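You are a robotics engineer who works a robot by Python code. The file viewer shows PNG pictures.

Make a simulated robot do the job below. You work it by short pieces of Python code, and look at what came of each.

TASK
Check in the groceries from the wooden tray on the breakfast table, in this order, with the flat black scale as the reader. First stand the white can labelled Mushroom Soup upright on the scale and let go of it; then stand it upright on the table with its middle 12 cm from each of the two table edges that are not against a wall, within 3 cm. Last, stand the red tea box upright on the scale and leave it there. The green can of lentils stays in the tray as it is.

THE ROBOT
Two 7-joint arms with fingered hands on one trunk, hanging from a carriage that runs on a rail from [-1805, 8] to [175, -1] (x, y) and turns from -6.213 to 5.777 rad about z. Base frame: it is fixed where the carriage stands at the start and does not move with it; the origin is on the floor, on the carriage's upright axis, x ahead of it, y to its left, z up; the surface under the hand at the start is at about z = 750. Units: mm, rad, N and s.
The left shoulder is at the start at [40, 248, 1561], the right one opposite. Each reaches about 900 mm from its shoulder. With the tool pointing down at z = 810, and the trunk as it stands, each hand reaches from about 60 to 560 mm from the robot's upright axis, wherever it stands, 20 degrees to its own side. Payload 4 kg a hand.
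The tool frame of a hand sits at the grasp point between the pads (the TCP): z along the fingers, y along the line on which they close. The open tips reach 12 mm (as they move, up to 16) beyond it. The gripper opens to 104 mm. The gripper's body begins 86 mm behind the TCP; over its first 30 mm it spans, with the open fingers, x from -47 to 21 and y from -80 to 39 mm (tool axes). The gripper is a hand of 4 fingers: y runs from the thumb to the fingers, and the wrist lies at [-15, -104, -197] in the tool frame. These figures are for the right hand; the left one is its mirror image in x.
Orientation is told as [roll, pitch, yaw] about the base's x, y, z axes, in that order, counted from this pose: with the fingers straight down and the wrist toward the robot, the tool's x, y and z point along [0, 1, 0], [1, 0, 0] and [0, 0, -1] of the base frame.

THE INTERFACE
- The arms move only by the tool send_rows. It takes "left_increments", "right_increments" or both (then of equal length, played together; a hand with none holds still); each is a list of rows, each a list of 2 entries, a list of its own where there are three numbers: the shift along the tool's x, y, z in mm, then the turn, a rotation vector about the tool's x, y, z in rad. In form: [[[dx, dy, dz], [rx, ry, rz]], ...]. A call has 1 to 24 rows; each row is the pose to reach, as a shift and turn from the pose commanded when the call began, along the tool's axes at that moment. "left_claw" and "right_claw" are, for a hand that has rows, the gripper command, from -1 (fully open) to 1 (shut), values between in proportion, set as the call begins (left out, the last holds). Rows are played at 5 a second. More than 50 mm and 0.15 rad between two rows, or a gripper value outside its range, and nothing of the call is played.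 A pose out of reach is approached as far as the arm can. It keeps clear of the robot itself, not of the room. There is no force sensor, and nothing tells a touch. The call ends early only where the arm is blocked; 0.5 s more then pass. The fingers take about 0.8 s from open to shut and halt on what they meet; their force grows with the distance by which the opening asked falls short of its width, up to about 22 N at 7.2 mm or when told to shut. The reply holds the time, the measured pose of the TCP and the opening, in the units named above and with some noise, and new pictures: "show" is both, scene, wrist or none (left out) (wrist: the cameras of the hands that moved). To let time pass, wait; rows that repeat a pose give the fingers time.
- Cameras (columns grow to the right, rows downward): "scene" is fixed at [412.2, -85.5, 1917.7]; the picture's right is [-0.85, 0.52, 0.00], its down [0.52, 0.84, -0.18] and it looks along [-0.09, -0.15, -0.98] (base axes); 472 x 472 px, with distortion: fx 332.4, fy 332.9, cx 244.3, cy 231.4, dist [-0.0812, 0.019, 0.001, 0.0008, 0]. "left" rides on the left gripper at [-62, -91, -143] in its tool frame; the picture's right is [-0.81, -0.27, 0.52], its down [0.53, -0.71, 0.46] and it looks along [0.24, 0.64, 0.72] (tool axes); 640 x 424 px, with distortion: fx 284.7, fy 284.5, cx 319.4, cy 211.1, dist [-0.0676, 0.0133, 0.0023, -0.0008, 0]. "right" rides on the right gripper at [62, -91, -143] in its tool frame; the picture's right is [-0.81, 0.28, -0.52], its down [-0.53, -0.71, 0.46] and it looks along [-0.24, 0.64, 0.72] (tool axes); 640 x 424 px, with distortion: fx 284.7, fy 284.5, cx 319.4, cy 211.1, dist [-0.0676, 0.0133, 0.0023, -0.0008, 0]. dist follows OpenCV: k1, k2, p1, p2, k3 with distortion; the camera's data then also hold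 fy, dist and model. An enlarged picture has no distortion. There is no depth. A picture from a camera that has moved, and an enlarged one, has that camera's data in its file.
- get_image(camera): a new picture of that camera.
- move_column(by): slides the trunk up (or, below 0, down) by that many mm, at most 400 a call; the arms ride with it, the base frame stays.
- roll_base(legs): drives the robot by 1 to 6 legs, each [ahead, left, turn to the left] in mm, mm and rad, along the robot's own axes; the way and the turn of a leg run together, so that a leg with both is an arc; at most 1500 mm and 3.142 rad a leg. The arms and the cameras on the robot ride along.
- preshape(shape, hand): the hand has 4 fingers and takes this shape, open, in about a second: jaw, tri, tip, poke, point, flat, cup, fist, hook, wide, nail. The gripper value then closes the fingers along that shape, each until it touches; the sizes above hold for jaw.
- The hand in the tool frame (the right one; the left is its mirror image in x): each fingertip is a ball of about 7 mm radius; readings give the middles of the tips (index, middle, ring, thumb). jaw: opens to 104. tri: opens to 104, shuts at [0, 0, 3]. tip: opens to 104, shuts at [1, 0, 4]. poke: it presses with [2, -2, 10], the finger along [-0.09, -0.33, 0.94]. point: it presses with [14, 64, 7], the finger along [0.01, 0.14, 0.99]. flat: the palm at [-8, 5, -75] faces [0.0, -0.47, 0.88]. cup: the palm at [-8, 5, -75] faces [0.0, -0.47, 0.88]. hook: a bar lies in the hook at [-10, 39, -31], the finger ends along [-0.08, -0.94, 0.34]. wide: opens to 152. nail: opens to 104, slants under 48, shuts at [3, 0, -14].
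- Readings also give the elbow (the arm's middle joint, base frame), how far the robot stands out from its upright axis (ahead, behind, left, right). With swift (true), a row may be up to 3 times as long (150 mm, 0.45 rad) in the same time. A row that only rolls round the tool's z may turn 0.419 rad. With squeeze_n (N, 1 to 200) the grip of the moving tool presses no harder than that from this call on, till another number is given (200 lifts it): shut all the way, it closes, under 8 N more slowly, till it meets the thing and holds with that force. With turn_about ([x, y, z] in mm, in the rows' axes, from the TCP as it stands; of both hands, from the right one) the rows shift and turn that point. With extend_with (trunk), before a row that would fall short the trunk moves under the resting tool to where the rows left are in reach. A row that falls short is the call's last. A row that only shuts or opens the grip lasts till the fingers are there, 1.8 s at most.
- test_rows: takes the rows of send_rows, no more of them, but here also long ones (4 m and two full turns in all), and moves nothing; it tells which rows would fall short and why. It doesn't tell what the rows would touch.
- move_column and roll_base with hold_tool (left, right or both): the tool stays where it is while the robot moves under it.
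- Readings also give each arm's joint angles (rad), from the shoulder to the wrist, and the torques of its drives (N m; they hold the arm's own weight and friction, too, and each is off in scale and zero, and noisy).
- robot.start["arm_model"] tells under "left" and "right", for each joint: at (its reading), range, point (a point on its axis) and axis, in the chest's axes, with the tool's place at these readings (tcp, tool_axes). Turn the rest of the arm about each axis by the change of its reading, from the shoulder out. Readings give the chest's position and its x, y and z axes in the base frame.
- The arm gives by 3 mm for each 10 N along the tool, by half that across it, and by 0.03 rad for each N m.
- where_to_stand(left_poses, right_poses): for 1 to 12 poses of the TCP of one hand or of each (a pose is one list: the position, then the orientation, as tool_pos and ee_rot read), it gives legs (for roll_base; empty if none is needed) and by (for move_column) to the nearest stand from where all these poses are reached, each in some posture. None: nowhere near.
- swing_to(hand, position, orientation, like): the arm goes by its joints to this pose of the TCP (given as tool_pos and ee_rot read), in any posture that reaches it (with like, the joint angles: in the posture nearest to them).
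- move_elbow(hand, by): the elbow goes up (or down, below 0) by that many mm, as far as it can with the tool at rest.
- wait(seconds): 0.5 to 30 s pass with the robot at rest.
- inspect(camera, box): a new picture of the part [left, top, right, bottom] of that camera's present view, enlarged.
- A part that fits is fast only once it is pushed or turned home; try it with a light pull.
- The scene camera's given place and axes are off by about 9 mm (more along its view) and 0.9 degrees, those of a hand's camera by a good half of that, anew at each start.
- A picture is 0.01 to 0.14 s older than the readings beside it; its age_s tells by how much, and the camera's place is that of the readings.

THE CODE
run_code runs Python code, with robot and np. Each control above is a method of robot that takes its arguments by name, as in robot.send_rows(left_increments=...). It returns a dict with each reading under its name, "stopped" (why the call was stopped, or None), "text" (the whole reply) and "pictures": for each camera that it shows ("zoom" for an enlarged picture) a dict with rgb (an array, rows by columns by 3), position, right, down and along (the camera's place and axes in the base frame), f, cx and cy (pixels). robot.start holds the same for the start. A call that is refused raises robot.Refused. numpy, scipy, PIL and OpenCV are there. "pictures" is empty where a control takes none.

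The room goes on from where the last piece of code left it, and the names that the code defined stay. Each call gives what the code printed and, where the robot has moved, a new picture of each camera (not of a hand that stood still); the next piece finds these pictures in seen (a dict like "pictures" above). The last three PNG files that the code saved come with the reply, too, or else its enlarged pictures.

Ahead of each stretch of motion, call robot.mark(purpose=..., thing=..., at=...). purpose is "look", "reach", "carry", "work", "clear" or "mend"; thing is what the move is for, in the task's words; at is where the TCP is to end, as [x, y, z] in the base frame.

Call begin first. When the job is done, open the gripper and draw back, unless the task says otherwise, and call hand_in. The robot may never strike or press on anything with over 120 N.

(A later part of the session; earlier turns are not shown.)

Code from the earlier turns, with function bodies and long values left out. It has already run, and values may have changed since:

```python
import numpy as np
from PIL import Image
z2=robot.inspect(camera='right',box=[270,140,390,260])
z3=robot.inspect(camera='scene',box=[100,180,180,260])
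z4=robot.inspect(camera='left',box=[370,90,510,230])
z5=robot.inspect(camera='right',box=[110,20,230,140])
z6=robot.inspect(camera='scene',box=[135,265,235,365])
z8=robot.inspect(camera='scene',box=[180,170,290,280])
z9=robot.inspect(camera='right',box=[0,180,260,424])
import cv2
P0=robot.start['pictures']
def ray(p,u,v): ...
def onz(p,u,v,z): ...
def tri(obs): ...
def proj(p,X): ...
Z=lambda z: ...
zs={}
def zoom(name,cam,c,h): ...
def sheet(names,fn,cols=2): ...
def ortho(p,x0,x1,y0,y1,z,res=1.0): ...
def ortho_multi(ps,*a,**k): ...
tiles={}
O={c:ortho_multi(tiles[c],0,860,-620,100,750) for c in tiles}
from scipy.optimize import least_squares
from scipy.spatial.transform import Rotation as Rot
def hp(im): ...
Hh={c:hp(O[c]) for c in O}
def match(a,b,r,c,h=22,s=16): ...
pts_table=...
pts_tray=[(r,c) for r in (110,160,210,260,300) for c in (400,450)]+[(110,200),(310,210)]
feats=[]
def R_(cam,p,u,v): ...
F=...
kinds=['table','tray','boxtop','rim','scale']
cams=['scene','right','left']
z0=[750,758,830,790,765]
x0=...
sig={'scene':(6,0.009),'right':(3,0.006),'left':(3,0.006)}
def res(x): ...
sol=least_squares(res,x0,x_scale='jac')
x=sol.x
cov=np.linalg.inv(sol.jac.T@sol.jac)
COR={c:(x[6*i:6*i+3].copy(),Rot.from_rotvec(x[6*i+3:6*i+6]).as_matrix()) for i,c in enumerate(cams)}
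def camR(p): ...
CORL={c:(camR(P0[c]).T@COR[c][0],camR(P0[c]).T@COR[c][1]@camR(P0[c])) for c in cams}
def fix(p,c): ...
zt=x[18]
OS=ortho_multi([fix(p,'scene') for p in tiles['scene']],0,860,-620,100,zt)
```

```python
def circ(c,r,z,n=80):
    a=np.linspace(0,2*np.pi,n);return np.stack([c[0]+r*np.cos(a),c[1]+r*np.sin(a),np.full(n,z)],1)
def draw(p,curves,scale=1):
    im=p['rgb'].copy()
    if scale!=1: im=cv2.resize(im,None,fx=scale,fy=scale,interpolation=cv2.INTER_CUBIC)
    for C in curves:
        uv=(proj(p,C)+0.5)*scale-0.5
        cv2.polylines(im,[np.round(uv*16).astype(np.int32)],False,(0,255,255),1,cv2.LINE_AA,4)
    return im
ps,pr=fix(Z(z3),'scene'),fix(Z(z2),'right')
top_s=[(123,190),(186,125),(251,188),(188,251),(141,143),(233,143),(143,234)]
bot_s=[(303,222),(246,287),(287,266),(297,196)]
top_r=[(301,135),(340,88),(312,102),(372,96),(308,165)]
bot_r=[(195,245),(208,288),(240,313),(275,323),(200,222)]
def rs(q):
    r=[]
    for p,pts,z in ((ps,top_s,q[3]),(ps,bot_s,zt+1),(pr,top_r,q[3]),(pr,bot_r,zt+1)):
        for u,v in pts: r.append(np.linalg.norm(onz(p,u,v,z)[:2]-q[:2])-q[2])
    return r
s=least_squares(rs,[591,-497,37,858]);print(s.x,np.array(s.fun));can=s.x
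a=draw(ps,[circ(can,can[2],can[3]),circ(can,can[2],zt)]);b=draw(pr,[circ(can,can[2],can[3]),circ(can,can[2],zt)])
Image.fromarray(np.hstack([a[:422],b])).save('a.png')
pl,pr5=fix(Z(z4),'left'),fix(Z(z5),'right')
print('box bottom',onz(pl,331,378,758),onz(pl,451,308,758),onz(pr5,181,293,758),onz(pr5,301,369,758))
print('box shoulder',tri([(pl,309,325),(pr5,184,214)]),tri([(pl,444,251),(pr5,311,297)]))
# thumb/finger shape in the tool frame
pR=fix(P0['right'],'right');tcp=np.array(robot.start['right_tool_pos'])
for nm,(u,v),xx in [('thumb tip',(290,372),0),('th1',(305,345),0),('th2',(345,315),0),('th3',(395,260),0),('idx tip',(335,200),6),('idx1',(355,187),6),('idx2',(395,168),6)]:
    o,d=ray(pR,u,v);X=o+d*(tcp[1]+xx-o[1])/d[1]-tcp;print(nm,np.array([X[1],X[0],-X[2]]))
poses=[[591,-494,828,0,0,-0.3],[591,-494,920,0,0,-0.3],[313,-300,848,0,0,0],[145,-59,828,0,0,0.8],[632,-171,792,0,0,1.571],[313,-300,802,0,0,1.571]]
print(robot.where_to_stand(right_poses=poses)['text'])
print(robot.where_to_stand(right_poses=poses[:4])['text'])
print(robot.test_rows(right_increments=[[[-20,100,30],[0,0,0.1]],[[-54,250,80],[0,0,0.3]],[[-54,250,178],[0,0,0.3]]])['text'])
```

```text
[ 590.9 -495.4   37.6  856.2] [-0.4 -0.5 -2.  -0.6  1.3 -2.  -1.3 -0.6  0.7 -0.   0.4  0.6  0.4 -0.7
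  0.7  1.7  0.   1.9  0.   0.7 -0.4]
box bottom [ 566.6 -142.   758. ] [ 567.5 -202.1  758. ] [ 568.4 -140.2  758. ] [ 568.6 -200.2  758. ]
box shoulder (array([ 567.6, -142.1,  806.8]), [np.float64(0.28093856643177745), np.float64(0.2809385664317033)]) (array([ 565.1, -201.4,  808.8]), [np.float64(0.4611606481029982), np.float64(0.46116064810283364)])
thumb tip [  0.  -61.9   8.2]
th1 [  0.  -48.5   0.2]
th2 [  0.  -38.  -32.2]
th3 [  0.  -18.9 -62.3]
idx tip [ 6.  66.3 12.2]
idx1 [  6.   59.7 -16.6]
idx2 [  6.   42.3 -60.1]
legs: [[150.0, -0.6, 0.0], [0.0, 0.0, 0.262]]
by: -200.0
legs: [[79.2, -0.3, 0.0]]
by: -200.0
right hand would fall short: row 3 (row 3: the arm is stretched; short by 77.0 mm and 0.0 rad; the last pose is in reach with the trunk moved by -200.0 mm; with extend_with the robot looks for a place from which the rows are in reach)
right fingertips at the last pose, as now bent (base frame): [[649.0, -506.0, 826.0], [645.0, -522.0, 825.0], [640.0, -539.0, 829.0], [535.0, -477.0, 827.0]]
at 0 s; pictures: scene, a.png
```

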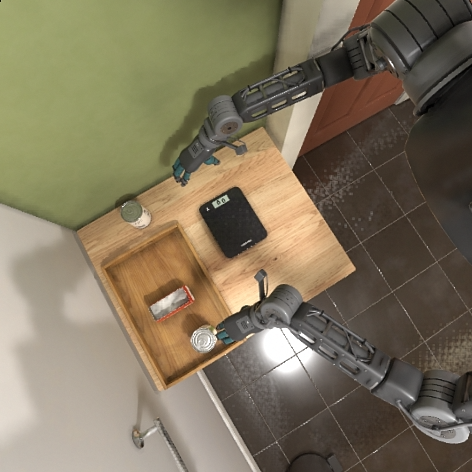

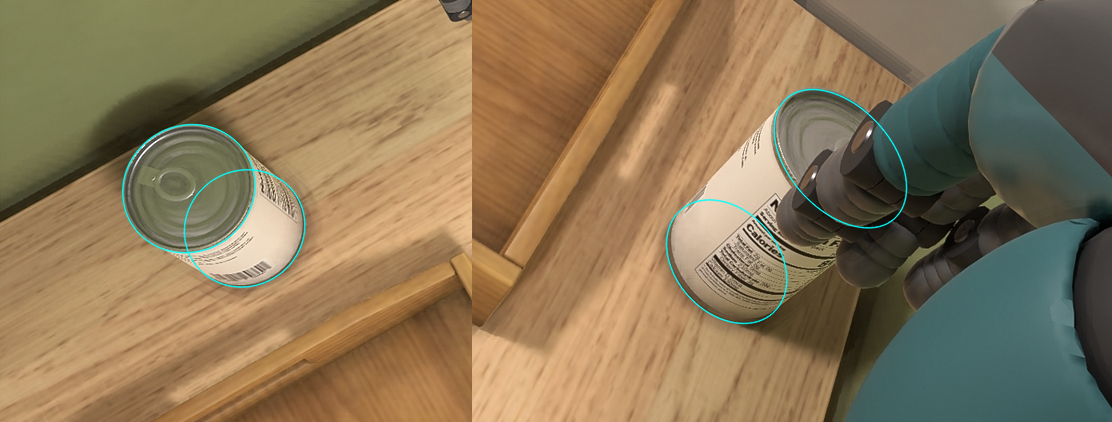

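```python
def toolR(rpy):
    return Rot.from_euler('xyz',rpy).as_matrix()@np.array([[0,1,0],[1,0,0],[0,0,-1.]])
def side(p,tcp,R,xx,res=0.33,ys=(-110,110),zs_=(-130,40)):
    Y,Zz=np.meshgrid(np.arange(*ys,res),np.arange(*zs_,res))
    X=np.stack([np.full(Y.size,xx),Y.ravel(),Zz.ravel()],1)@R.T+tcp
    uv=proj(p,X).reshape(Y.shape+(2,)).astype(np.float32)
    im=cv2.remap(p['rgb'],uv[...,0],uv[...,1],cv2.INTER_CUBIC)
    for y in range(-100,101,20):
        j=int((y-ys[0])/res);cv2.line(im,(j,0),(j,im.shape[0]),(255,255,0) if y else (255,0,0),1);cv2.putText(im,str(y),(j+2,12),0,0.4,(255,255,255))
    for z in range(-120,41,20):
        i=int((z-zs_[0])/res);cv2.line(im,(0,i),(im.shape[1],i),(255,255,0) if z else (255,0,0),1);cv2.putText(im,str(z),(2,i-2),0,0.4,(255,255,255))
    return im
zh=Z(robot.inspect(camera='scene',box=[160,100,260,200]))
R0=toolR(robot.start['right_ee_rot'])
a=side(pR,tcp,R0,2);b=side(fix(zh,'scene'),tcp,R0,2)
Image.fromarray(np.hstack([a,b])).save('a.png')
Image.fromarray(zh['rgb']).resize((944,944),Image.LANCZOS).save('b.png')
```

```text
at 0 s; pictures: a.png, b.png
```

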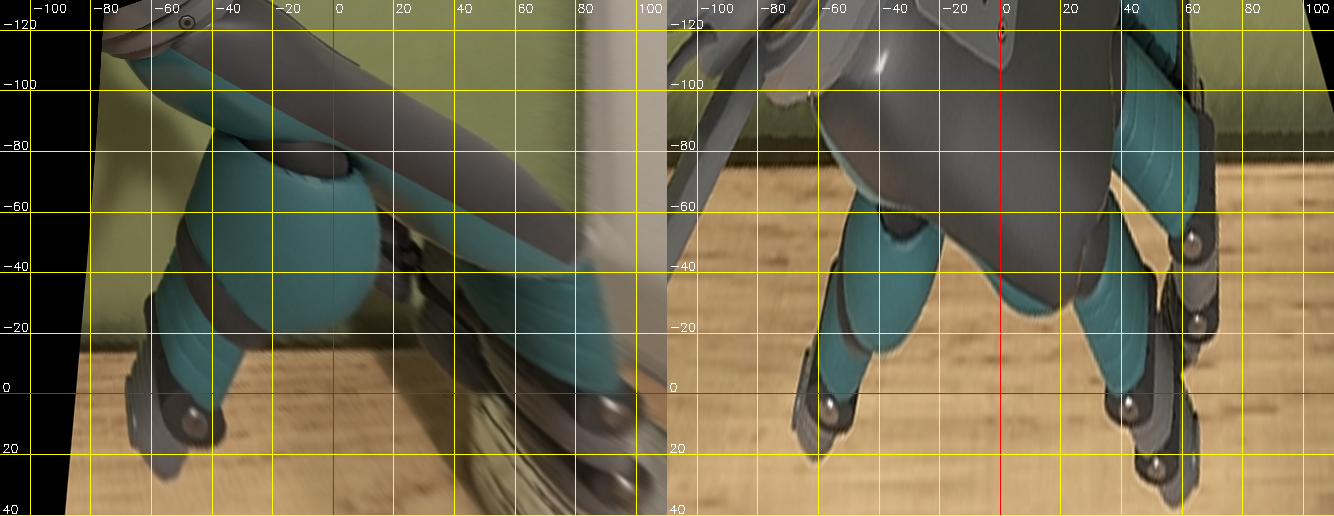

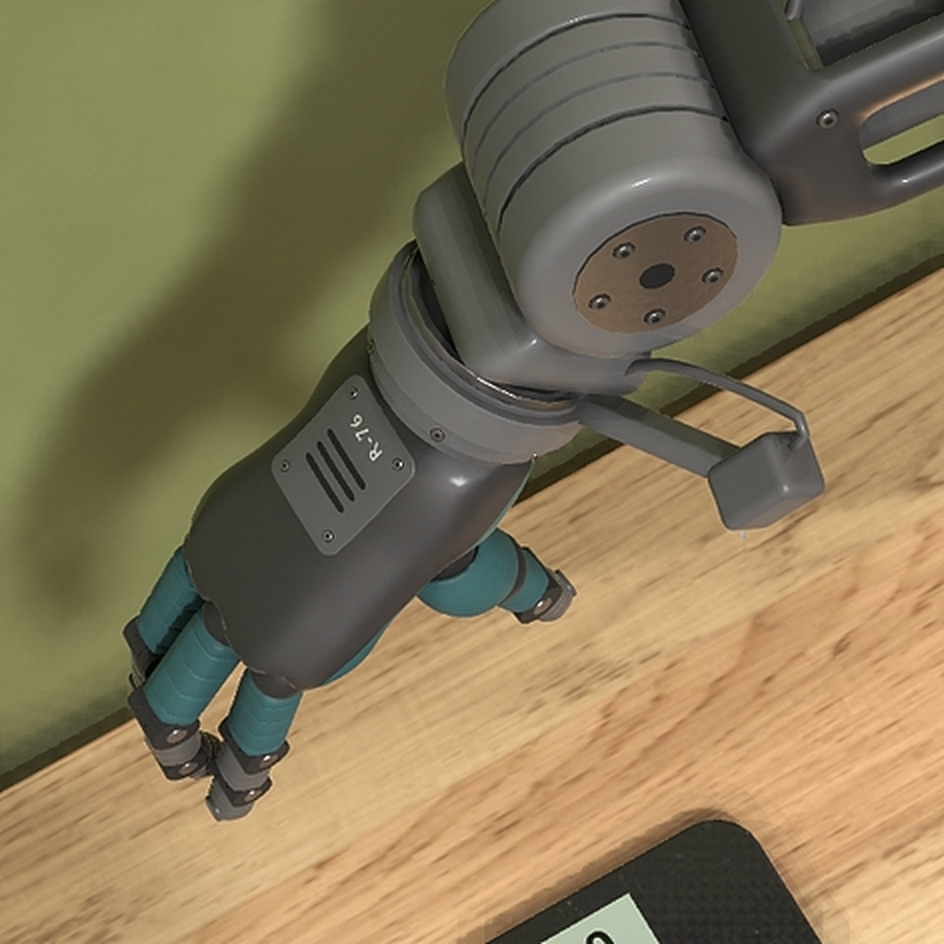

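```python
from scipy.spatial.transform import Slerp
from scipy.interpolate import PchipInterpolator
CMD={'p':np.array([341.5,-440.3,1006.8]),'R':toolR([0,0,0])}
def rel(poses,p0=None,R0=None):
    p0=CMD['p'] if p0 is None else p0;R0=CMD['R'] if R0 is None else R0
    return [[(R0.T@(np.array(p)-p0)).tolist(),Rot.from_matrix(R0.T@R).as_rotvec().tolist()] for p,R in poses]
route=[([585,-488,900],-0.3),([590,-491,833],-0.3),([590,-491,890],-0.3),([313,-296,890],0),([313,-296,851],0),([313,-296,880],0),([145,-57,870],0.8),([145,-57,833],0.8),([145,-57,900],0.8),([400,-190,900],1.2),([632,-171,880],1.571),([632,-171,792],1.571),([632,-171,860],1.571),([313,-290,850],0),([313,-290,802],0),([313,-290,920],0)]
for bx,by in [(0,-170),(100,-190),(130,-160),(165,-120)]:
    t=robot.test_rows(right_increments=rel([(np.array(p)-[bx,0,by],toolR([0,0,y])) for p,y in route]))
    print(bx,by,t['text'])
print(t.keys())
robot.inspect(camera='scene',box=[236,0,472,472])
```

```text
0 -170 right hand would fall short: row 12, 13 (row 12: the arm is stretched; short by 87.0 mm and 0.0 rad; another posture of the arm reaches the last pose; with extend_with the robot looks for a place from which the rows are in reach)
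right fingertips at the last pose, as now bent (base frame): [[371.0, -284.0, 1087.0], [372.0, -301.0, 1086.0], [372.0, -318.0, 1090.0], [254.0, -290.0, 1088.0]]
100 -190 every row is in reach
right fingertips at the last pose, as now bent (base frame): [[271.0, -284.0, 1107.0], [272.0, -301.0, 1106.0], [272.0, -318.0, 1110.0], [154.0, -290.0, 1108.0]]
130 -160 every row is in reach
right fingertips at the last pose, as now bent (base frame): [[241.0, -284.0, 1077.0], [242.0, -301.0, 1076.0], [242.0, -318.0, 1080.0], [124.0, -290.0, 1078.0]]
165 -120 every row is in reach
right fingertips at the last pose, as now bent (base frame): [[206.0, -284.0, 1037.0], [207.0, -301.0, 1036.0], [207.0, -318.0, 1040.0], [89.0, -290.0, 1038.0]]
dict_keys(['stopped', 'text', 'every row is in reach', 'right fingertips at the last pose, as now bent (base frame)', 'pictures'])
at 0 s; pictures: scene, 049_zoom.png
```

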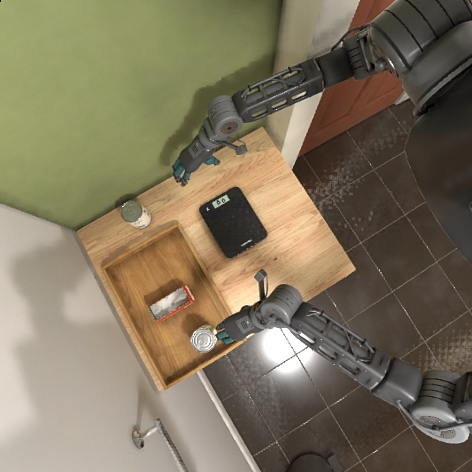

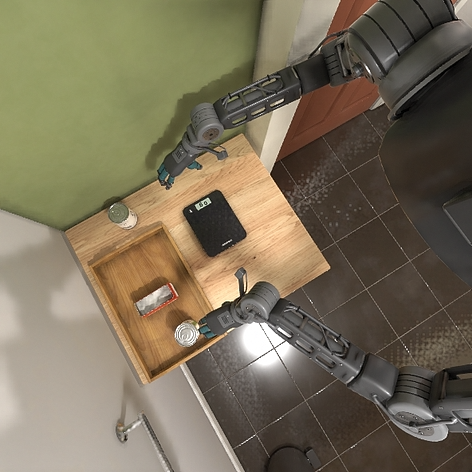

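```python
robot.mark(purpose='reach',thing='white can labelled Mushroom Soup',at=[590,-491,833])
r=robot.roll_base(legs=[[125,0,0]]);print(r['text'])
if r['stopped'] is None:
    r=robot.move_column(by=-160,hold_tool='both');print(r['text'])
```

```text
time: 1.5
left_tool_pos: [583.1, -30.5, 993.0]
left_ee_rot: [-0.001, -0.001, 0.002]
left_opening: 103.7
left_shape: jaw
left_fingertips: [[-5.4, 58.3, 3.5], [10.9, 59.3, 4.0], [28.0, 59.8, -0.2], [-0.1, -58.7, 1.4]]
left_joint angles: [0.501, 0.22, -1.307, 1.419, -0.091, -1.171, 1.347]
left_joint torques: [12.6, -4.38, 3.94, 6.62, -0.69, 0.31, 0.03]
left_elbow: [327.2, 291.1, 1281.2]
right_tool_pos: [466.9, -440.6, 1007.0]
right_ee_rot: [0.001, 0.001, 0.002]
right_opening: 103.8
right_shape: jaw
right_fingertips: [[6.8, 58.3, 2.9], [-11.2, 59.5, 4.3], [-27.6, 59.0, 0.3], [-0.2, -59.2, 1.6]]
right_joint angles: [-0.571, 0.391, 0.318, 1.848, 0.658, -0.754, -0.257]
right_joint torques: [1.04, 8.45, 5.71, 7.76, 0.12, 0.66, -0.04]
right_elbow: [29.9, -380.9, 1297.8]
trunk travel left (down, up): [-763.0, 0.0]
robot x, y, heading: [127.4, 0.4, -0.001]
stands out: [534.0, 159.0, 363.0, 502.0]
chest position: [125.5, -0.2, 1560.4]
chest axes: [[1.0, 0.0008, 0.0], [-0.0008, 1.0, 0.0001], [0.0, -0.0001, 1.0]]
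time: 3.9
left_tool_pos: [584.5, -29.3, 1008.7]
left_ee_rot: [-0.001, -0.001, 0.002]
left_opening: 103.7
left_shape: jaw
left_fingertips: [[-5.4, 58.3, 3.5], [10.9, 59.3, 4.0], [28.0, 59.8, -0.2], [-0.1, -58.7, 1.4]]
left_joint angles: [0.578, 0.286, -1.227, 1.763, 0.031, -1.471, 1.237]
left_joint torques: [12.54, -4.23, 4.49, 6.13, -0.69, 0.43, 0.01]
left_elbow: [348.0, 314.5, 1187.3]
right_tool_pos: [468.8, -441.0, 1008.8]
right_ee_rot: [0.001, 0.001, 0.0]
right_opening: 103.8
right_shape: jaw
right_fingertips: [[6.8, 58.3, 2.9], [-11.2, 59.5, 4.3], [-27.6, 59.0, 0.3], [-0.2, -59.2, 1.6]]
right_joint angles: [-0.648, 0.442, 0.468, 2.149, 0.693, -1.002, -0.127]
right_joint torques: [0.1, 9.47, 6.27, 7.14, 0.08, 0.7, -0.05]
right_elbow: [13.7, -401.9, 1203.1]
trunk travel left (down, up): [-652.0, 111.0]
robot x, y, heading: [127.9, 0.5, 0.001]
stands out: [535.0, 178.0, 379.0, 498.0]
chest position: [124.9, 0.1, 1450.9]
chest axes: [[1.0, 0.0009, 0.0002], [-0.0009, 1.0, 0.0003], [-0.0002, -0.0003, 1.0]]
stopped: the arm was blocked; the commanded pose is now the measured one
at 4 s; pictures: scene, right, left
```

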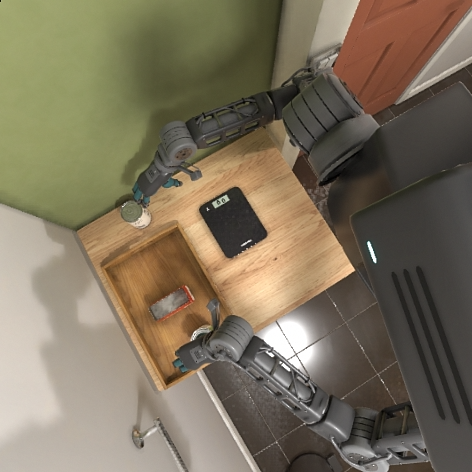

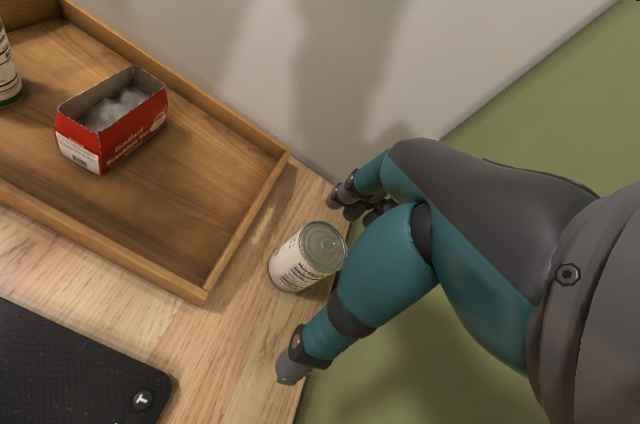

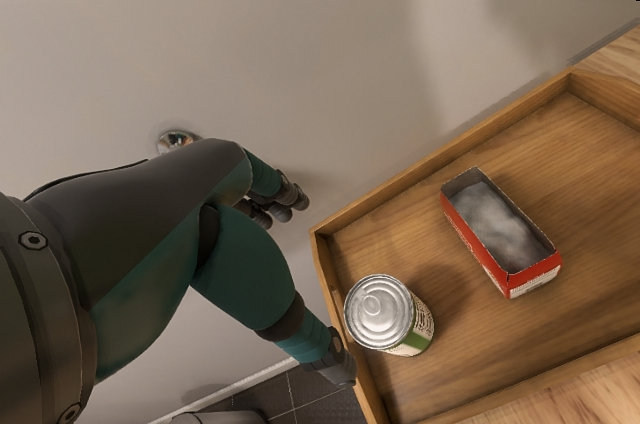

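```python
P1=dict(seen)
zoom('a1','scene',(320,110),90);zoom('a2','scene',(330,390),82);zoom('a3','scene',(215,340),60);zoom('a4','scene',(170,160),60)
sheet(['a1','a2','a3','a4'],'a.png')
OS1=ortho_multi([fix(Z(robot.inspect(camera='scene',box=[x,y,x+110,y+110])),'scene') for x in (65,160,255) for y in (115,205,295)],0,860,-620,100,zt)
Image.fromarray(np.hstack([OS,OS1])).save('b.png')
print(robot.test_rows(right_increments=[[[0,0,1],[0,0,0]]],left_increments=[[[0,0,1],[0,0,0]]])['text'])
```

```text
a.png ['a1', 'a2', 'a3', 'a4'] 472 472
every row is in reach
left fingertips at the last pose, as now bent (base frame): [[641.0, -36.0, 989.0], [642.0, -19.0, 988.0], [643.0, -2.0, 992.0], [524.0, -30.0, 990.0]]
right fingertips at the last pose, as now bent (base frame): [[525.0, -435.0, 1004.0], [526.0, -452.0, 1003.0], [526.0, -469.0, 1007.0], [408.0, -441.0, 1005.0]]
at 4 s; pictures: scene, a.png, b.png
```

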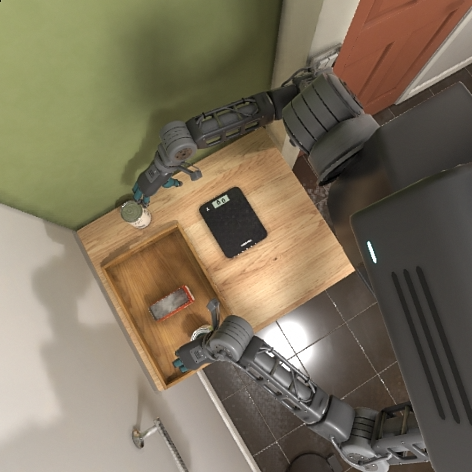

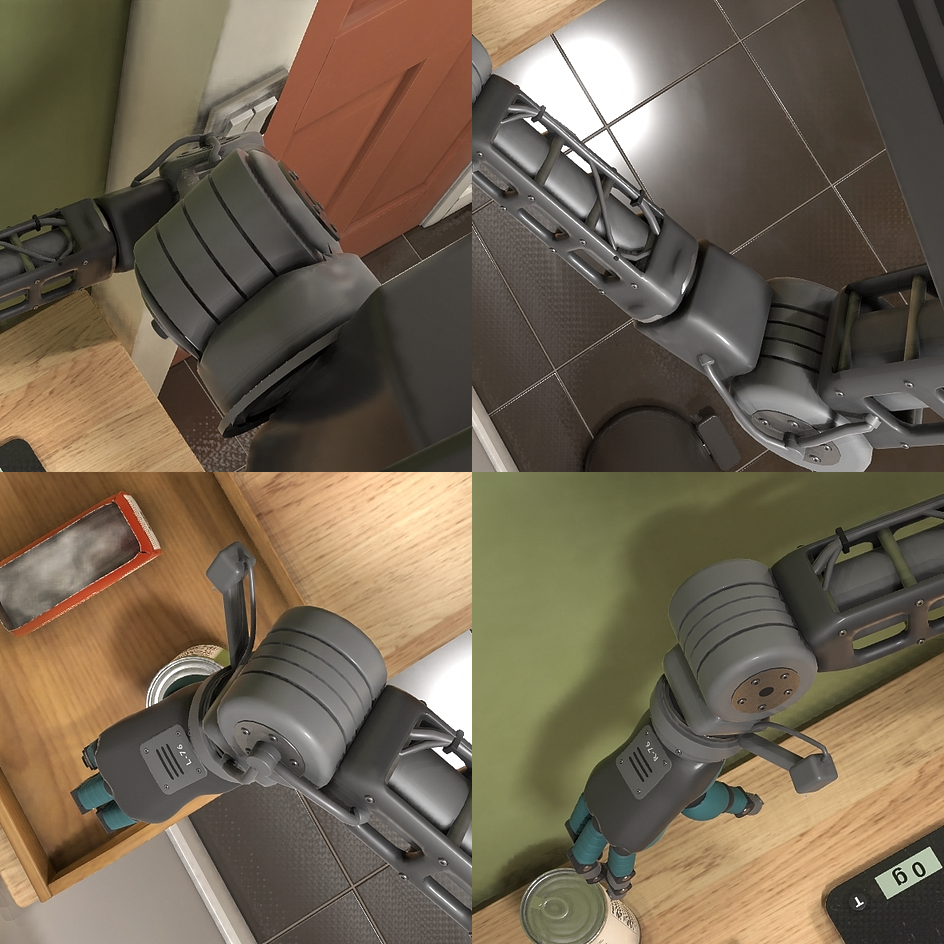

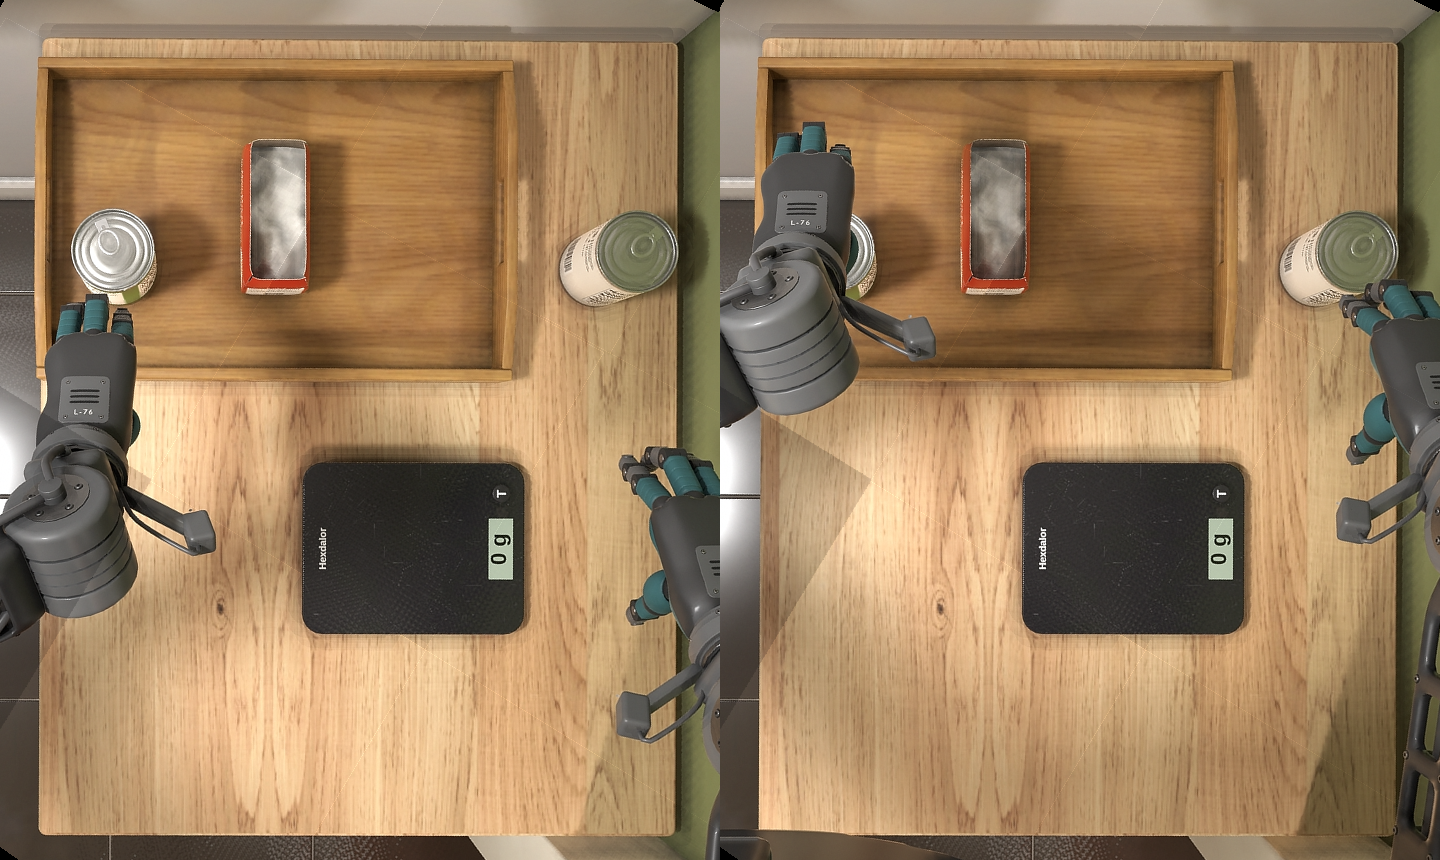

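```python
g=robot.get_image(camera='scene');print(g['text'])
a=cv2.resize(P0['scene']['rgb'][0:236,236:472],None,fx=4,fy=4,interpolation=cv2.INTER_CUBIC)
Image.fromarray(a).save('a.png')
zw=Z(robot.inspect(camera='scene',box=[250,0,470,220]))
zoom('w1','scene',(290,50),50);zoom('w2','scene',(340,50),50);zoom('w3','scene',(295,150),45);zoom('w4','scene',(410,70),60)
sheet(['w1','w2','w3','w4'],'b.png')
```

```text
taken
b.png ['w1', 'w2', 'w3', 'w4'] 472 472
at 4 s; pictures: a.png, b.png
```

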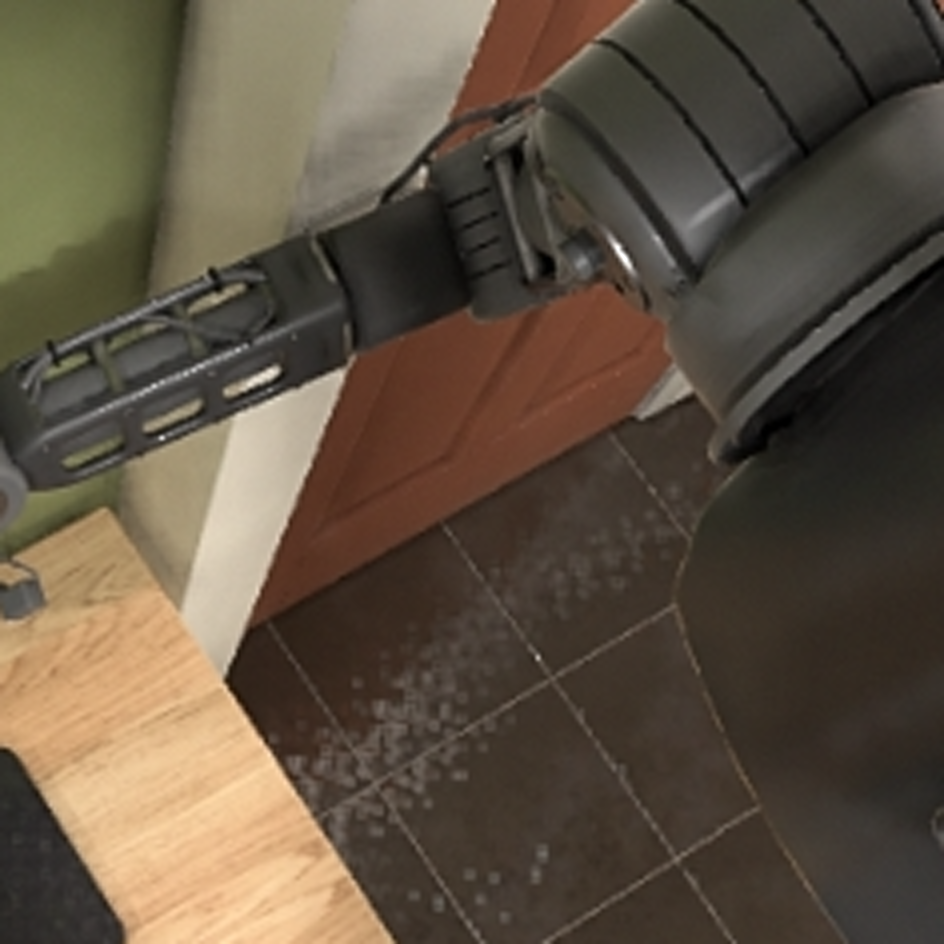

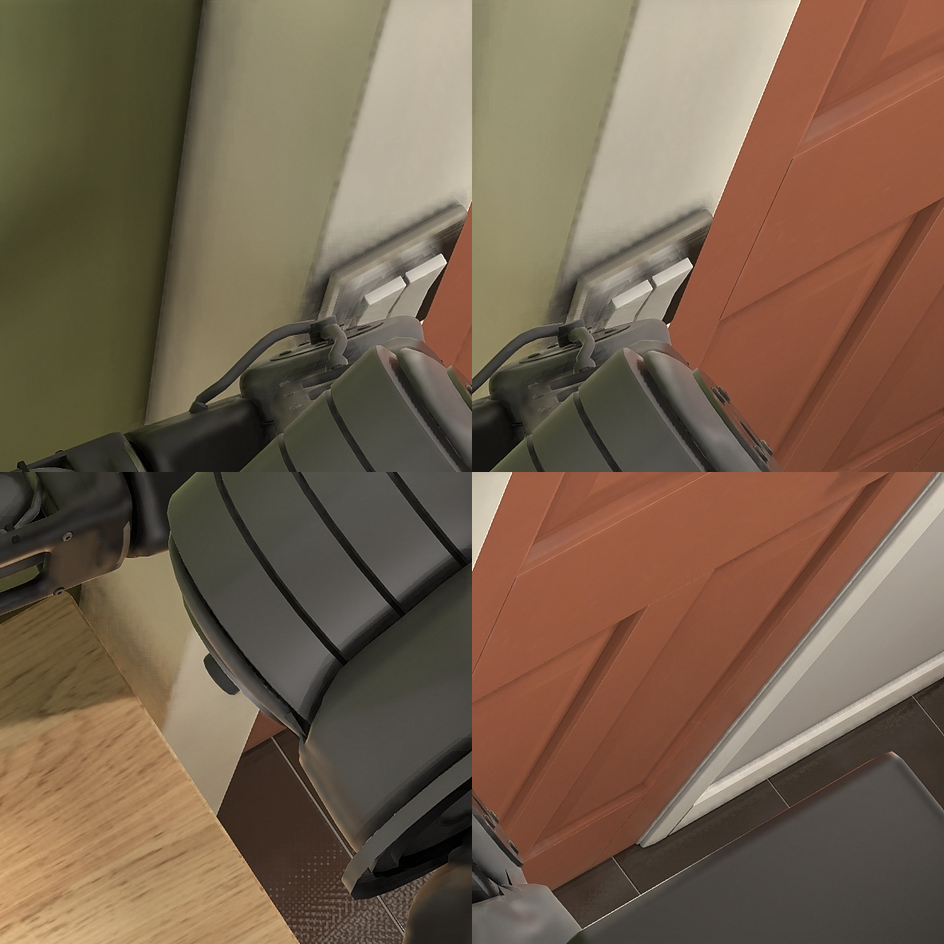

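```python
S0=fix(P0['scene'],'scene');C=S0['position'];print(C)
def az(p,u,v):
    o,d=ray(p,u,v);return d[1]/d[0]
w1,w2,w3,w4=[fix(zs[k],'scene') for k in('w1','w2','w3','w4')]
e1=[az(w1,203,5),az(w1,147,410)];e2=[az(w1,388,3),az(w1,335,190),az(w3,165,728-472),az(S0,236+183/4,610/4)];e3=[az(w2,800-472,2),az(w2,712-472,212),az(w3,220,815-472)]
print(np.round(e1,3).tolist(),np.round(e2,3).tolist(),np.round(e3,3).tolist())
for yw in (-578,-583,-590):
    xp=C[0]+(yw-C[1])/np.mean(e1);yp=C[1]+(xp-C[0])*np.mean(e2);xq=C[0]+(yp-C[1])/np.mean(e3)
    print('wall',yw,'pillar side x',xp,'face y',yp,'far x',xq)
def ony(p,u,v,y):
    o,d=ray(p,u,v);return o+d*(y-o[1])/d[1]
for y in(-470,-460):
  print('switch',y,ony(w1,332,272,y),ony(w1,460,203,y),ony(w1,366,296,y+8),ony(w1,444,257,y+8))
print('door foot',onz(S0,236+270/4,622/4,0),onz(S0,236+630/4,418/4,0))
print('elbow px',proj(S0,[13.7,-401.9,1203.1]),proj(S0,[-95.4,-379.7,1297.5]))
AM=robot.start['arm_model']['right']
def fk(q,chest,AM=AM):
    pts=np.array(AM['point'],float);ax=np.array(AM['axis'],float);tcp=np.array(AM['tcp'],float);T=np.array(AM['tool_axes'],float).T
    for i in range(7):
        R=Rot.from_rotvec(ax[i]/np.linalg.norm(ax[i])*(q[i]-AM['at'][i])).as_matrix()
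        pts[i+1:]=(pts[i+1:]-pts[i])@R.T+pts[i];ax[i+1:]=ax[i+1:]@R.T;tcp=R@(tcp-pts[i])+pts[i];T=R@T
    return pts+chest,ax,tcp+chest,T
pts,ax,tc,T=fk(r['right_joint angles'],np.array(r['chest position']));print(pts,ax.round(2).tolist(),tc)
```

```text
[ 413.1  -91.6 1919.4]
[1.211, 1.202] [0.918, 0.917, 0.895, 0.899] [0.728, 0.729, 0.702]
wall -578 pillar side x 9.815500193375158 face y -457.4463171569241 far x -95.23884441886861
wall -583 pillar side x 5.670366894225083 face y -461.207103162552 far x -100.46386852635294
wall -590 pillar side x -0.13281972458503333 face y -466.47220357043113 far x -107.77890227683099
switch -470 [ -15.5 -470.  1230.4] [ -99.1 -470.  1229.6] [ -39.6 -462.  1204.5] [ -93.5 -462.  1200.6]
switch -460 [  -4.1 -460.  1248.6] [ -85.6 -460.  1247.8] [ -27.4 -452.  1223.8] [ -79.8 -452.  1220. ]
door foot [-338.4 -587.2    0. ] [-1045.8  -585.4     0. ]
elbow px [[315.8  90.5]] [[371.5  51.7]]
[[ 164.9 -176.4 1450.9]
 [ 164.9 -248.2 1450.9]
 [ 111.8 -289.8 1380.8]
 [  13.3 -399.5 1205.3]
 [ 124.7 -429.4 1188.3]
 [ 361.8 -455.2 1205.3]
 [ 394.8 -455.3 1161.4]] [[0.0, -1.0, 0.0], [-0.8, 0.0, 0.6], [-0.55, -0.43, -0.72], [-0.13, -0.81, 0.58], [0.99, -0.11, 0.07], [-0.1, -0.99, -0.08], [0.6, -0.0, -0.8]] [ 466.  -440.3 1008. ]
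at 4 s; pictures: none, as the robot has not moved
```

```python
AML=robot.start['arm_model']['left']
def jac(q,chest,AM):
    pts,ax,tc,T=fk(q,chest,AM)
    return np.vstack([np.cross(ax,tc-pts).T/1000,ax.T]),pts,tc,T
def track(q,chest,p,R,AM=AM,W=np.ones(7),step=0.01):
    q=np.array(q,float)
    for it in range(400):
        J,pts,tc,T=jac(q,chest,AM)
        e=np.concatenate([(p-tc)/1000,Rot.from_matrix(R@T.T).as_rotvec()])
        n=max(np.linalg.norm(e[:3]),np.linalg.norm(e[3:])*0.3)
        if n<2e-4: break
        e*=min(1,step/n)
        Jw=J*W;q+=W*(Jw.T@np.linalg.solve(Jw@Jw.T+1e-5*np.eye(6),e))
    return q,pts,n
np.set_printoptions(precision=2,suppress=True)
for A,side_ in((AM,'right'),(AML,'left')):
    q0=np.array(A['at']);q1=np.array(r[side_+'_joint angles'])
    _,_,t1,T1=fk(q1,np.zeros(3),A)
    q,pts,n=track(q0,np.zeros(3),t1,T1,A)
    print(side_,'minnorm',q,'real',q1,pts[3],fk(q1,np.zeros(3),A)[0][3])
    J=jac(q1,np.zeros(3),A)[0];print('null',np.linalg.svd(J)[2][-1])
```

```text
right minnorm [-0.65  0.44  0.47  2.15  0.69 -1.   -0.13] real [-0.65  0.44  0.47  2.15  0.69 -1.   -0.13] [-111.52 -399.41 -245.77] [-111.56 -399.61 -245.62]
null [-0.34  0.6  -0.17  0.    0.08  0.4   0.57]
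left minnorm [ 0.58  0.29 -1.23  1.76  0.03 -1.47  1.24] real [ 0.58  0.29 -1.23  1.76  0.03 -1.47  1.24] [ 223.43  312.22 -261.67] [ 223.19  312.07 -261.88]
null [ 0.52  0.18 -0.55  0.    0.39  0.02  0.49]
at 4 s; pictures: none, as the robot has not moved
```

```python
def clr(P):
    dx=max(-105-P[0],0,P[0]-10);dy=max(P[1]+448,0)
    return min(np.hypot(dx,dy),P[1]+583)
def sim(q,base,route,AM=AM,verbose=True):
    out=[];worst=1e9
    bx,by,bz,h=base;Rz=Rot.from_euler('z',h).as_matrix();c=np.array([bx,by,bz])
    _,_,p0,R0=fk(q,np.zeros(3),AM)
    for p,y in route:
        R=toolR([0,0,y]) if np.isscalar(y) else toolR(y)
        p1=Rz.T@(np.array(p,float)-c);R1=Rz.T@R;sl=Slerp([0,1],Rot.from_matrix([R0,R1]));m=1e9
        for s in np.linspace(0,1,7)[1:]:
            q,pts,n=track(q,np.zeros(3),p0+(p1-p0)*s,sl(s).as_matrix(),AM,step=0.02)
            W=pts@Rz.T+c;m=min(m,clr(W[3]),clr(W[2])+10,clr(W[4])+15)
        p0,R0=p1,R1;worst=min(worst,m)
        if verbose: print(p,y,'elbow',W[3].round(),'clr',round(m),'q',q,'' if n<1e-3 else 'SHORT')
    return q,worst
qn=np.array(r['right_joint angles'])
base=(125,0,1451,0)
rt=lambda ys,yc:[([585,-488,900],-0.3),([590,-491,833],-0.3),([590,-491,890],-0.3),([313,-296,890],ys),([313,-296,851],ys),([313,-296,895],ys),([145,-57,870],yc),([145,-57,833],yc),([145,-57,900],yc)]
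for ys,yc in[(0,0.8),(-0.9,0),(-1.3,-0.8)]:
    print('---',ys,yc);sim(qn,base,rt(ys,yc))
```

```text
--- 0 0.8
[585, -488, 900] -0.3 elbow [ 147. -370. 1149.] clr 56 q [-0.16  0.36  0.27  1.56  0.36 -0.86  0.05] 
[590, -491, 833] -0.3 elbow [ 171. -364. 1146.] clr 161 q [-0.08  0.34  0.22  1.3   0.37 -0.67 -0.01] 
[590, -491, 890] -0.3 elbow [ 154. -371. 1149.] clr 164 q [-0.13  0.36  0.26  1.51  0.36 -0.83  0.04] 
[313, -296, 890] 0 elbow [ -97. -290. 1262.] clr 111 q [-1.04  0.12  0.13  2.17  0.26 -0.49 -0.1 ] 
[313, -296, 851] 0 elbow [ -84. -291. 1245.] clr 157 q [-0.97  0.12  0.11  2.03  0.26 -0.42 -0.11] 
[313, -296, 895] 0 elbow [ -99. -290. 1264.] clr 158 q [-1.05  0.11  0.14  2.18  0.26 -0.5  -0.1 ] 
[145, -57, 870] 0.8 elbow [-121. -306. 1305.] clr 137 q [-1.18  0.22 -0.44  2.04 -0.05 -0.29 -0.49] 
[145, -57, 833] 0.8 elbow [-107. -303. 1280.] clr 143 q [-1.1   0.21 -0.44  1.91 -0.02 -0.24 -0.48] 
[145, -57, 900] 0.8 elbow [-130. -307. 1326.] clr 143 q [-1.26  0.22 -0.43  2.14 -0.07 -0.33 -0.5 ] 
--- -0.9 0
[585, -488, 900] -0.3 elbow [ 147. -370. 1149.] clr 56 q [-0.16  0.36  0.27  1.56  0.36 -0.86  0.05] 
[590, -491, 833] -0.3 elbow [ 171. -364. 1146.] clr 161 q [-0.08  0.34  0.22  1.3   0.37 -0.67 -0.01] 
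[590, -491, 890] -0.3 elbow [ 154. -371. 1149.] clr 164 q [-0.13  0.36  0.26  1.51  0.36 -0.83  0.04] 
[313, -296, 890] -0.9 elbow [ -27.  -65. 1261.] clr 152 q [-0.9  -0.62  0.23  2.17 -0.58 -0.56  0.61] 
[313, -296, 851] -0.9 elbow [ -14.  -70. 1245.] clr 283 q [-0.82 -0.61  0.3   2.03 -0.61 -0.49  0.66] 
[313, -296, 895] -0.9 elbow [ -28.  -65. 1263.] clr 283 q [-0.91 -0.62  0.23  2.18 -0.57 -0.57  0.6 ] 
[145, -57, 870] 0 elbow [-102.  -72. 1390.] clr 271 q [-1.46 -0.56 -0.16  1.91 -0.87  0.16  0.3 ] 
[145, -57, 833] 0 elbow [ -91.  -69. 1358.] clr 272 q [-1.33 -0.58 -0.07  1.78 -0.86  0.2   0.29] 
[145, -57, 900] 0 elbow [-108.  -74. 1417.] clr 270 q [-1.56 -0.54 -0.23  2.01 -0.88  0.14  0.3 ] 
--- -1.3 -0.8
[585, -488, 900] -0.3 elbow [ 147. -370. 1149.] clr 56 q [-0.16  0.36  0.27  1.56  0.36 -0.86  0.05] 
[590, -491, 833] -0.3 elbow [ 171. -364. 1146.] clr 161 q [-0.08  0.34  0.22  1.3   0.37 -0.67 -0.01] 
[590, -491, 890] -0.3 elbow [ 154. -371. 1149.] clr 164 q [-0.13  0.36  0.26  1.51  0.36 -0.83  0.04] 
[313, -296, 890] -1.3 elbow [  25.  -19. 1266.] clr 163 q [-0.77 -0.81  0.3   2.13 -0.94 -0.67  1.03] 
[313, -296, 851] -1.3 elbow [  32.  -32. 1247.] clr 299 q [-0.7  -0.76  0.37  1.99 -0.98 -0.63  1.12] 
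[313, -296, 895] -1.3 elbow [  25.  -18. 1268.] clr 299 q [-0.78 -0.82  0.29  2.15 -0.93 -0.68  1.02] 
[145, -57, 870] -0.8 elbow [ -93.  -63. 1377.] clr 274 q [-1.4  -0.58 -0.33  1.78 -2.13 -0.6   2.17] 
[145, -57, 833] -0.8 elbow [ -84.  -68. 1343.] clr 273 q [-1.27 -0.57 -0.25  1.65 -2.12 -0.61  2.21] 
[145, -57, 900] -0.8 elbow [ -98.  -61. 1404.] clr 273 q [-1.5  -0.58 -0.4   1.88 -2.14 -0.59  2.15]
at 4 s; pictures: none, as the robot has not moved
```

```python
for c in('left','right'):
    p=robot.get_image(camera=c)['pictures'][c];print(c,p['position'],P1[c]['position'],P0[c]['position'])
zc=fix(Z(robot.inspect(camera='right',box=[250,205,370,305])),'right')
Image.fromarray(draw(zc,[circ(can,can[2],can[3]),circ(can,can[2],zt)],2)).save('a.png')
def path(wps,p0=None,R0=None,v=30,w=0.09,ease=2):
    # wps: list of (pos, yaw or rpy); smooth curve, eased ends, one pose per row
    p0=CMD['p'] if p0 is None else p0;R0=CMD['R'] if R0 is None else R0
    Ps=np.array([p0]+[np.array(p,float) for p,_ in wps]);Rs=[R0]+[toolR([0,0,y]) if np.isscalar(y) else toolR(y) for _,y in wps]
    rv=np.array([Rot.from_matrix(R@R0.T).as_rotvec() for R in Rs])
    s=np.concatenate([[0],np.cumsum(np.maximum(np.linalg.norm(np.diff(Ps,axis=0),axis=1)/v,np.linalg.norm(np.diff(rv,axis=0),axis=1)/w))])
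    f=PchipInterpolator(s,np.hstack([Ps,rv]));ss=np.linspace(0,s[-1],600);D=f(ss)
    L=np.concatenate([[0],np.cumsum(np.maximum(np.linalg.norm(np.diff(D[:,:3],axis=0),axis=1)/v,np.linalg.norm(np.diff(D[:,3:],axis=0),axis=1)/w))])
    n=max(2,int(np.ceil(L[-1]+ease)));k=np.arange(n)+0.5
    wt=np.minimum(1,np.minimum(k,n-k)/max(ease,1e-6)) if ease else np.ones(n)
    u=np.cumsum(wt)/wt.sum()*L[-1];Q=f(np.interp(u,L,ss))
    return [(q[:3],Rot.from_rotvec(q[3:]).as_matrix()@R0) for q in Q]
def simposes(q,base,poses,AM=AM,every=1):
    bx,by,bz,h=base;Rz=Rot.from_euler('z',h).as_matrix();c=np.array([bx,by,bz])
    for i,(p,R) in enumerate(poses):
        q,pts,n=track(q,np.zeros(3),Rz.T@(p-c),Rz.T@R,AM);W=pts@Rz.T+c
        if i%every==0 or i==len(poses)-1: print(i,p.round(),'elbow',W[3].round(),'clr',round(clr(W[3])),'wrist',W[5].round(),q)
    return q
CMD={'p':np.array([467.,-440.8,1007.7]),'R':toolR([0,0,0])}
ps_=path([([530,-455,965],-0.14),([580,-486,915],-0.28),([591,-491.5,888],-0.3)],v=26)
simposes(qn,base,ps_)
```

```text
left [ 492.9  -92.4 1150.5] [ 492.9  -92.4 1150.5] [ 365.5  -92.7 1134.9]
right [ 376.1 -377.6 1153.2] [ 376.1 -377.6 1153.2] [ 251.6 -376.5 1151. ]
0 [ 472. -441. 1005.] elbow [  19. -399. 1202.] clr 49 wrist [ 368. -455. 1202.] [-0.63  0.44  0.45  2.13  0.68 -1.   -0.12]
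1 [ 487. -443.  996.] elbow [  34. -398. 1193.] clr 56 wrist [ 382. -454. 1193.] [-0.57  0.44  0.42  2.08  0.63 -1.   -0.09]
2 [ 506. -448.  983.] elbow [  53. -394. 1182.] clr 69 wrist [ 400. -454. 1181.] [-0.49  0.43  0.38  2.02  0.58 -1.   -0.05]
3 [ 524. -453.  970.] elbow [  71. -390. 1173.] clr 85 wrist [ 418. -455. 1167.] [-0.42  0.42  0.35  1.94  0.52 -0.99 -0.02]
4 [ 541. -460.  956.] elbow [  90. -385. 1165.] clr 102 wrist [ 435. -457. 1153.] [-0.36  0.41  0.32  1.86  0.48 -0.97  0.01]
5 [ 557. -470.  943.] elbow [ 108. -382. 1159.] clr 119 wrist [ 452. -462. 1140.] [-0.29  0.4   0.3   1.78  0.44 -0.95  0.03]
6 [ 571. -480.  928.] elbow [ 126. -378. 1155.] clr 136 wrist [ 466. -468. 1125.] [-0.23  0.39  0.29  1.69  0.4  -0.92  0.05]
7 [ 583. -488.  909.] elbow [ 142. -375. 1152.] clr 151 wrist [ 479. -472. 1107.] [-0.17  0.38  0.28  1.59  0.38 -0.88  0.05]
8 [ 589. -491.  893.] elbow [ 152. -373. 1150.] clr 161 wrist [ 485. -474. 1091.] [-0.14  0.37  0.26  1.52  0.36 -0.84  0.05]
9 [ 591. -492.  888.] elbow [ 155. -372. 1150.] clr 164 wrist [ 487. -475. 1085.] [-0.13  0.37  0.26  1.5   0.36 -0.82  0.04]
at 4 s; pictures: a.png
```

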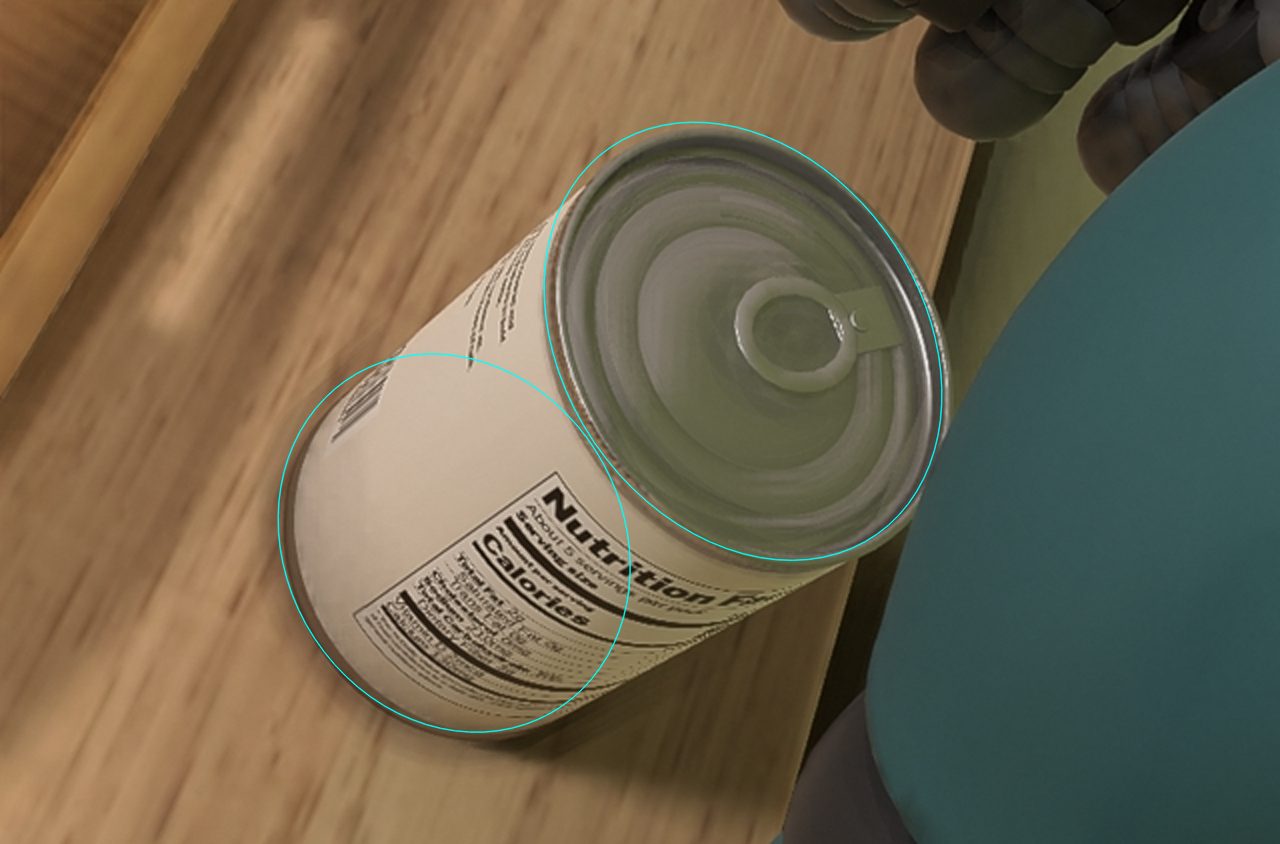

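```python
def go(poses,claw=None,show='both',**kw):
    a=dict(right_increments=rel(poses),show=show,**kw)
    if claw is not None: a['right_claw']=claw
    r=robot.send_rows(**a)
    if r['stopped'] is None: CMD['p'],CMD['R']=poses[-1]
    else: CMD['p'],CMD['R']=np.array(r['right_tool_pos']),toolR(r['right_ee_rot'])
    for k in('time','stopped','right_tool_pos','right_ee_rot','right_opening','right_fingertips','right_joint angles','right_joint torques','right_elbow','chest position','left_tool_pos'): print(k,r[k])
    print('cmd',CMD['p'])
    return r
robot.mark(purpose='reach',thing='white can labelled Mushroom Soup',at=[591,-492,833])
r=go(ps_,claw=-1)
```

```text
time 6.2
stopped None
right_tool_pos [591.6, -491.9, 887.6]
right_ee_rot [0.002, -0.001, -0.299]
right_opening 103.8
right_fingertips [[6.8, 58.3, 2.9], [-11.2, 59.5, 4.3], [-27.6, 59.0, 0.3], [-0.2, -59.2, 1.6]]
right_joint angles [-0.133, 0.368, 0.255, 1.501, 0.358, -0.822, 0.051]
right_joint torques [8.07, 10.52, 4.65, 8.55, -0.07, 0.64, 0.03]
right_elbow [153.9, -369.5, 1147.6]
chest position [124.8, -0.0, 1450.9]
left_tool_pos [584.5, -29.7, 993.5]
cmd [ 591.  -491.5  888. ]
at 6 s; pictures: scene, right, left
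```

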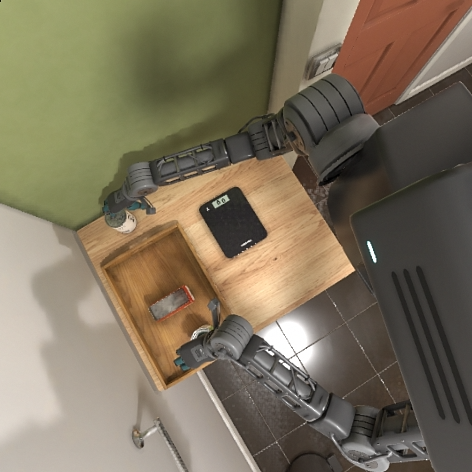

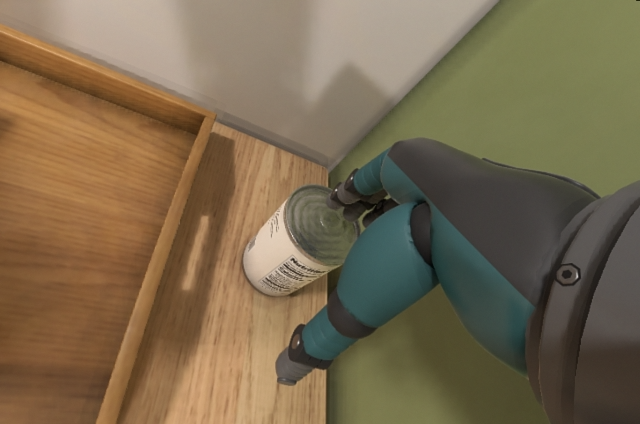

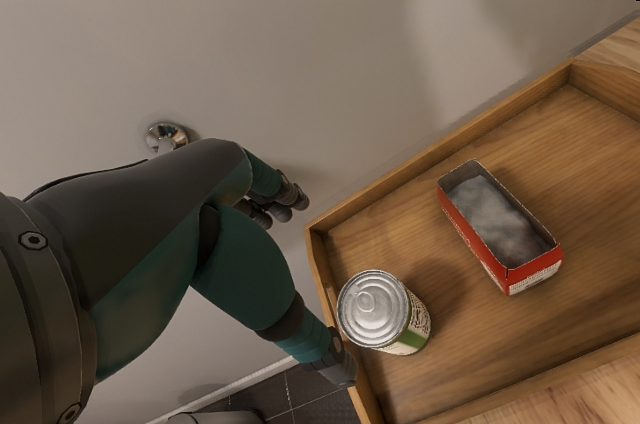

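```python
zc2=fix(Z(robot.inspect(camera='right',box=[225,175,385,305])),'right')
Image.fromarray(draw(zc2,[circ(can,can[2],can[3]),circ(can,can[2],zt)],2)).save('a.png')
sw=zoom('sw','scene',(320,62),36)
Image.fromarray(sw['rgb']).resize((944,944),Image.LANCZOS).save('b.png')
for nm,p in(('start',P0['scene']),('after stop',P1['scene']),('now',seen['scene'])):
    im=p['rgb'].astype(float);print(nm,im[20:90,20:120].mean((0,1)),im[330:400,10:80].mean((0,1)),im[215:260,270:300].mean((0,1)))
```

```text
start [153.64 158.9  106.06] [186.25 176.4  162.92] [231.58 186.94 140.93]
after stop [147.96 153.25 102.37] [196.17 186.63 174.44] [206.04 164.24 121.25]
now [148.48 153.67 102.57] [195.83 186.28 174.16] [206.77 164.85 121.94]
at 6 s; pictures: a.png, b.png
```

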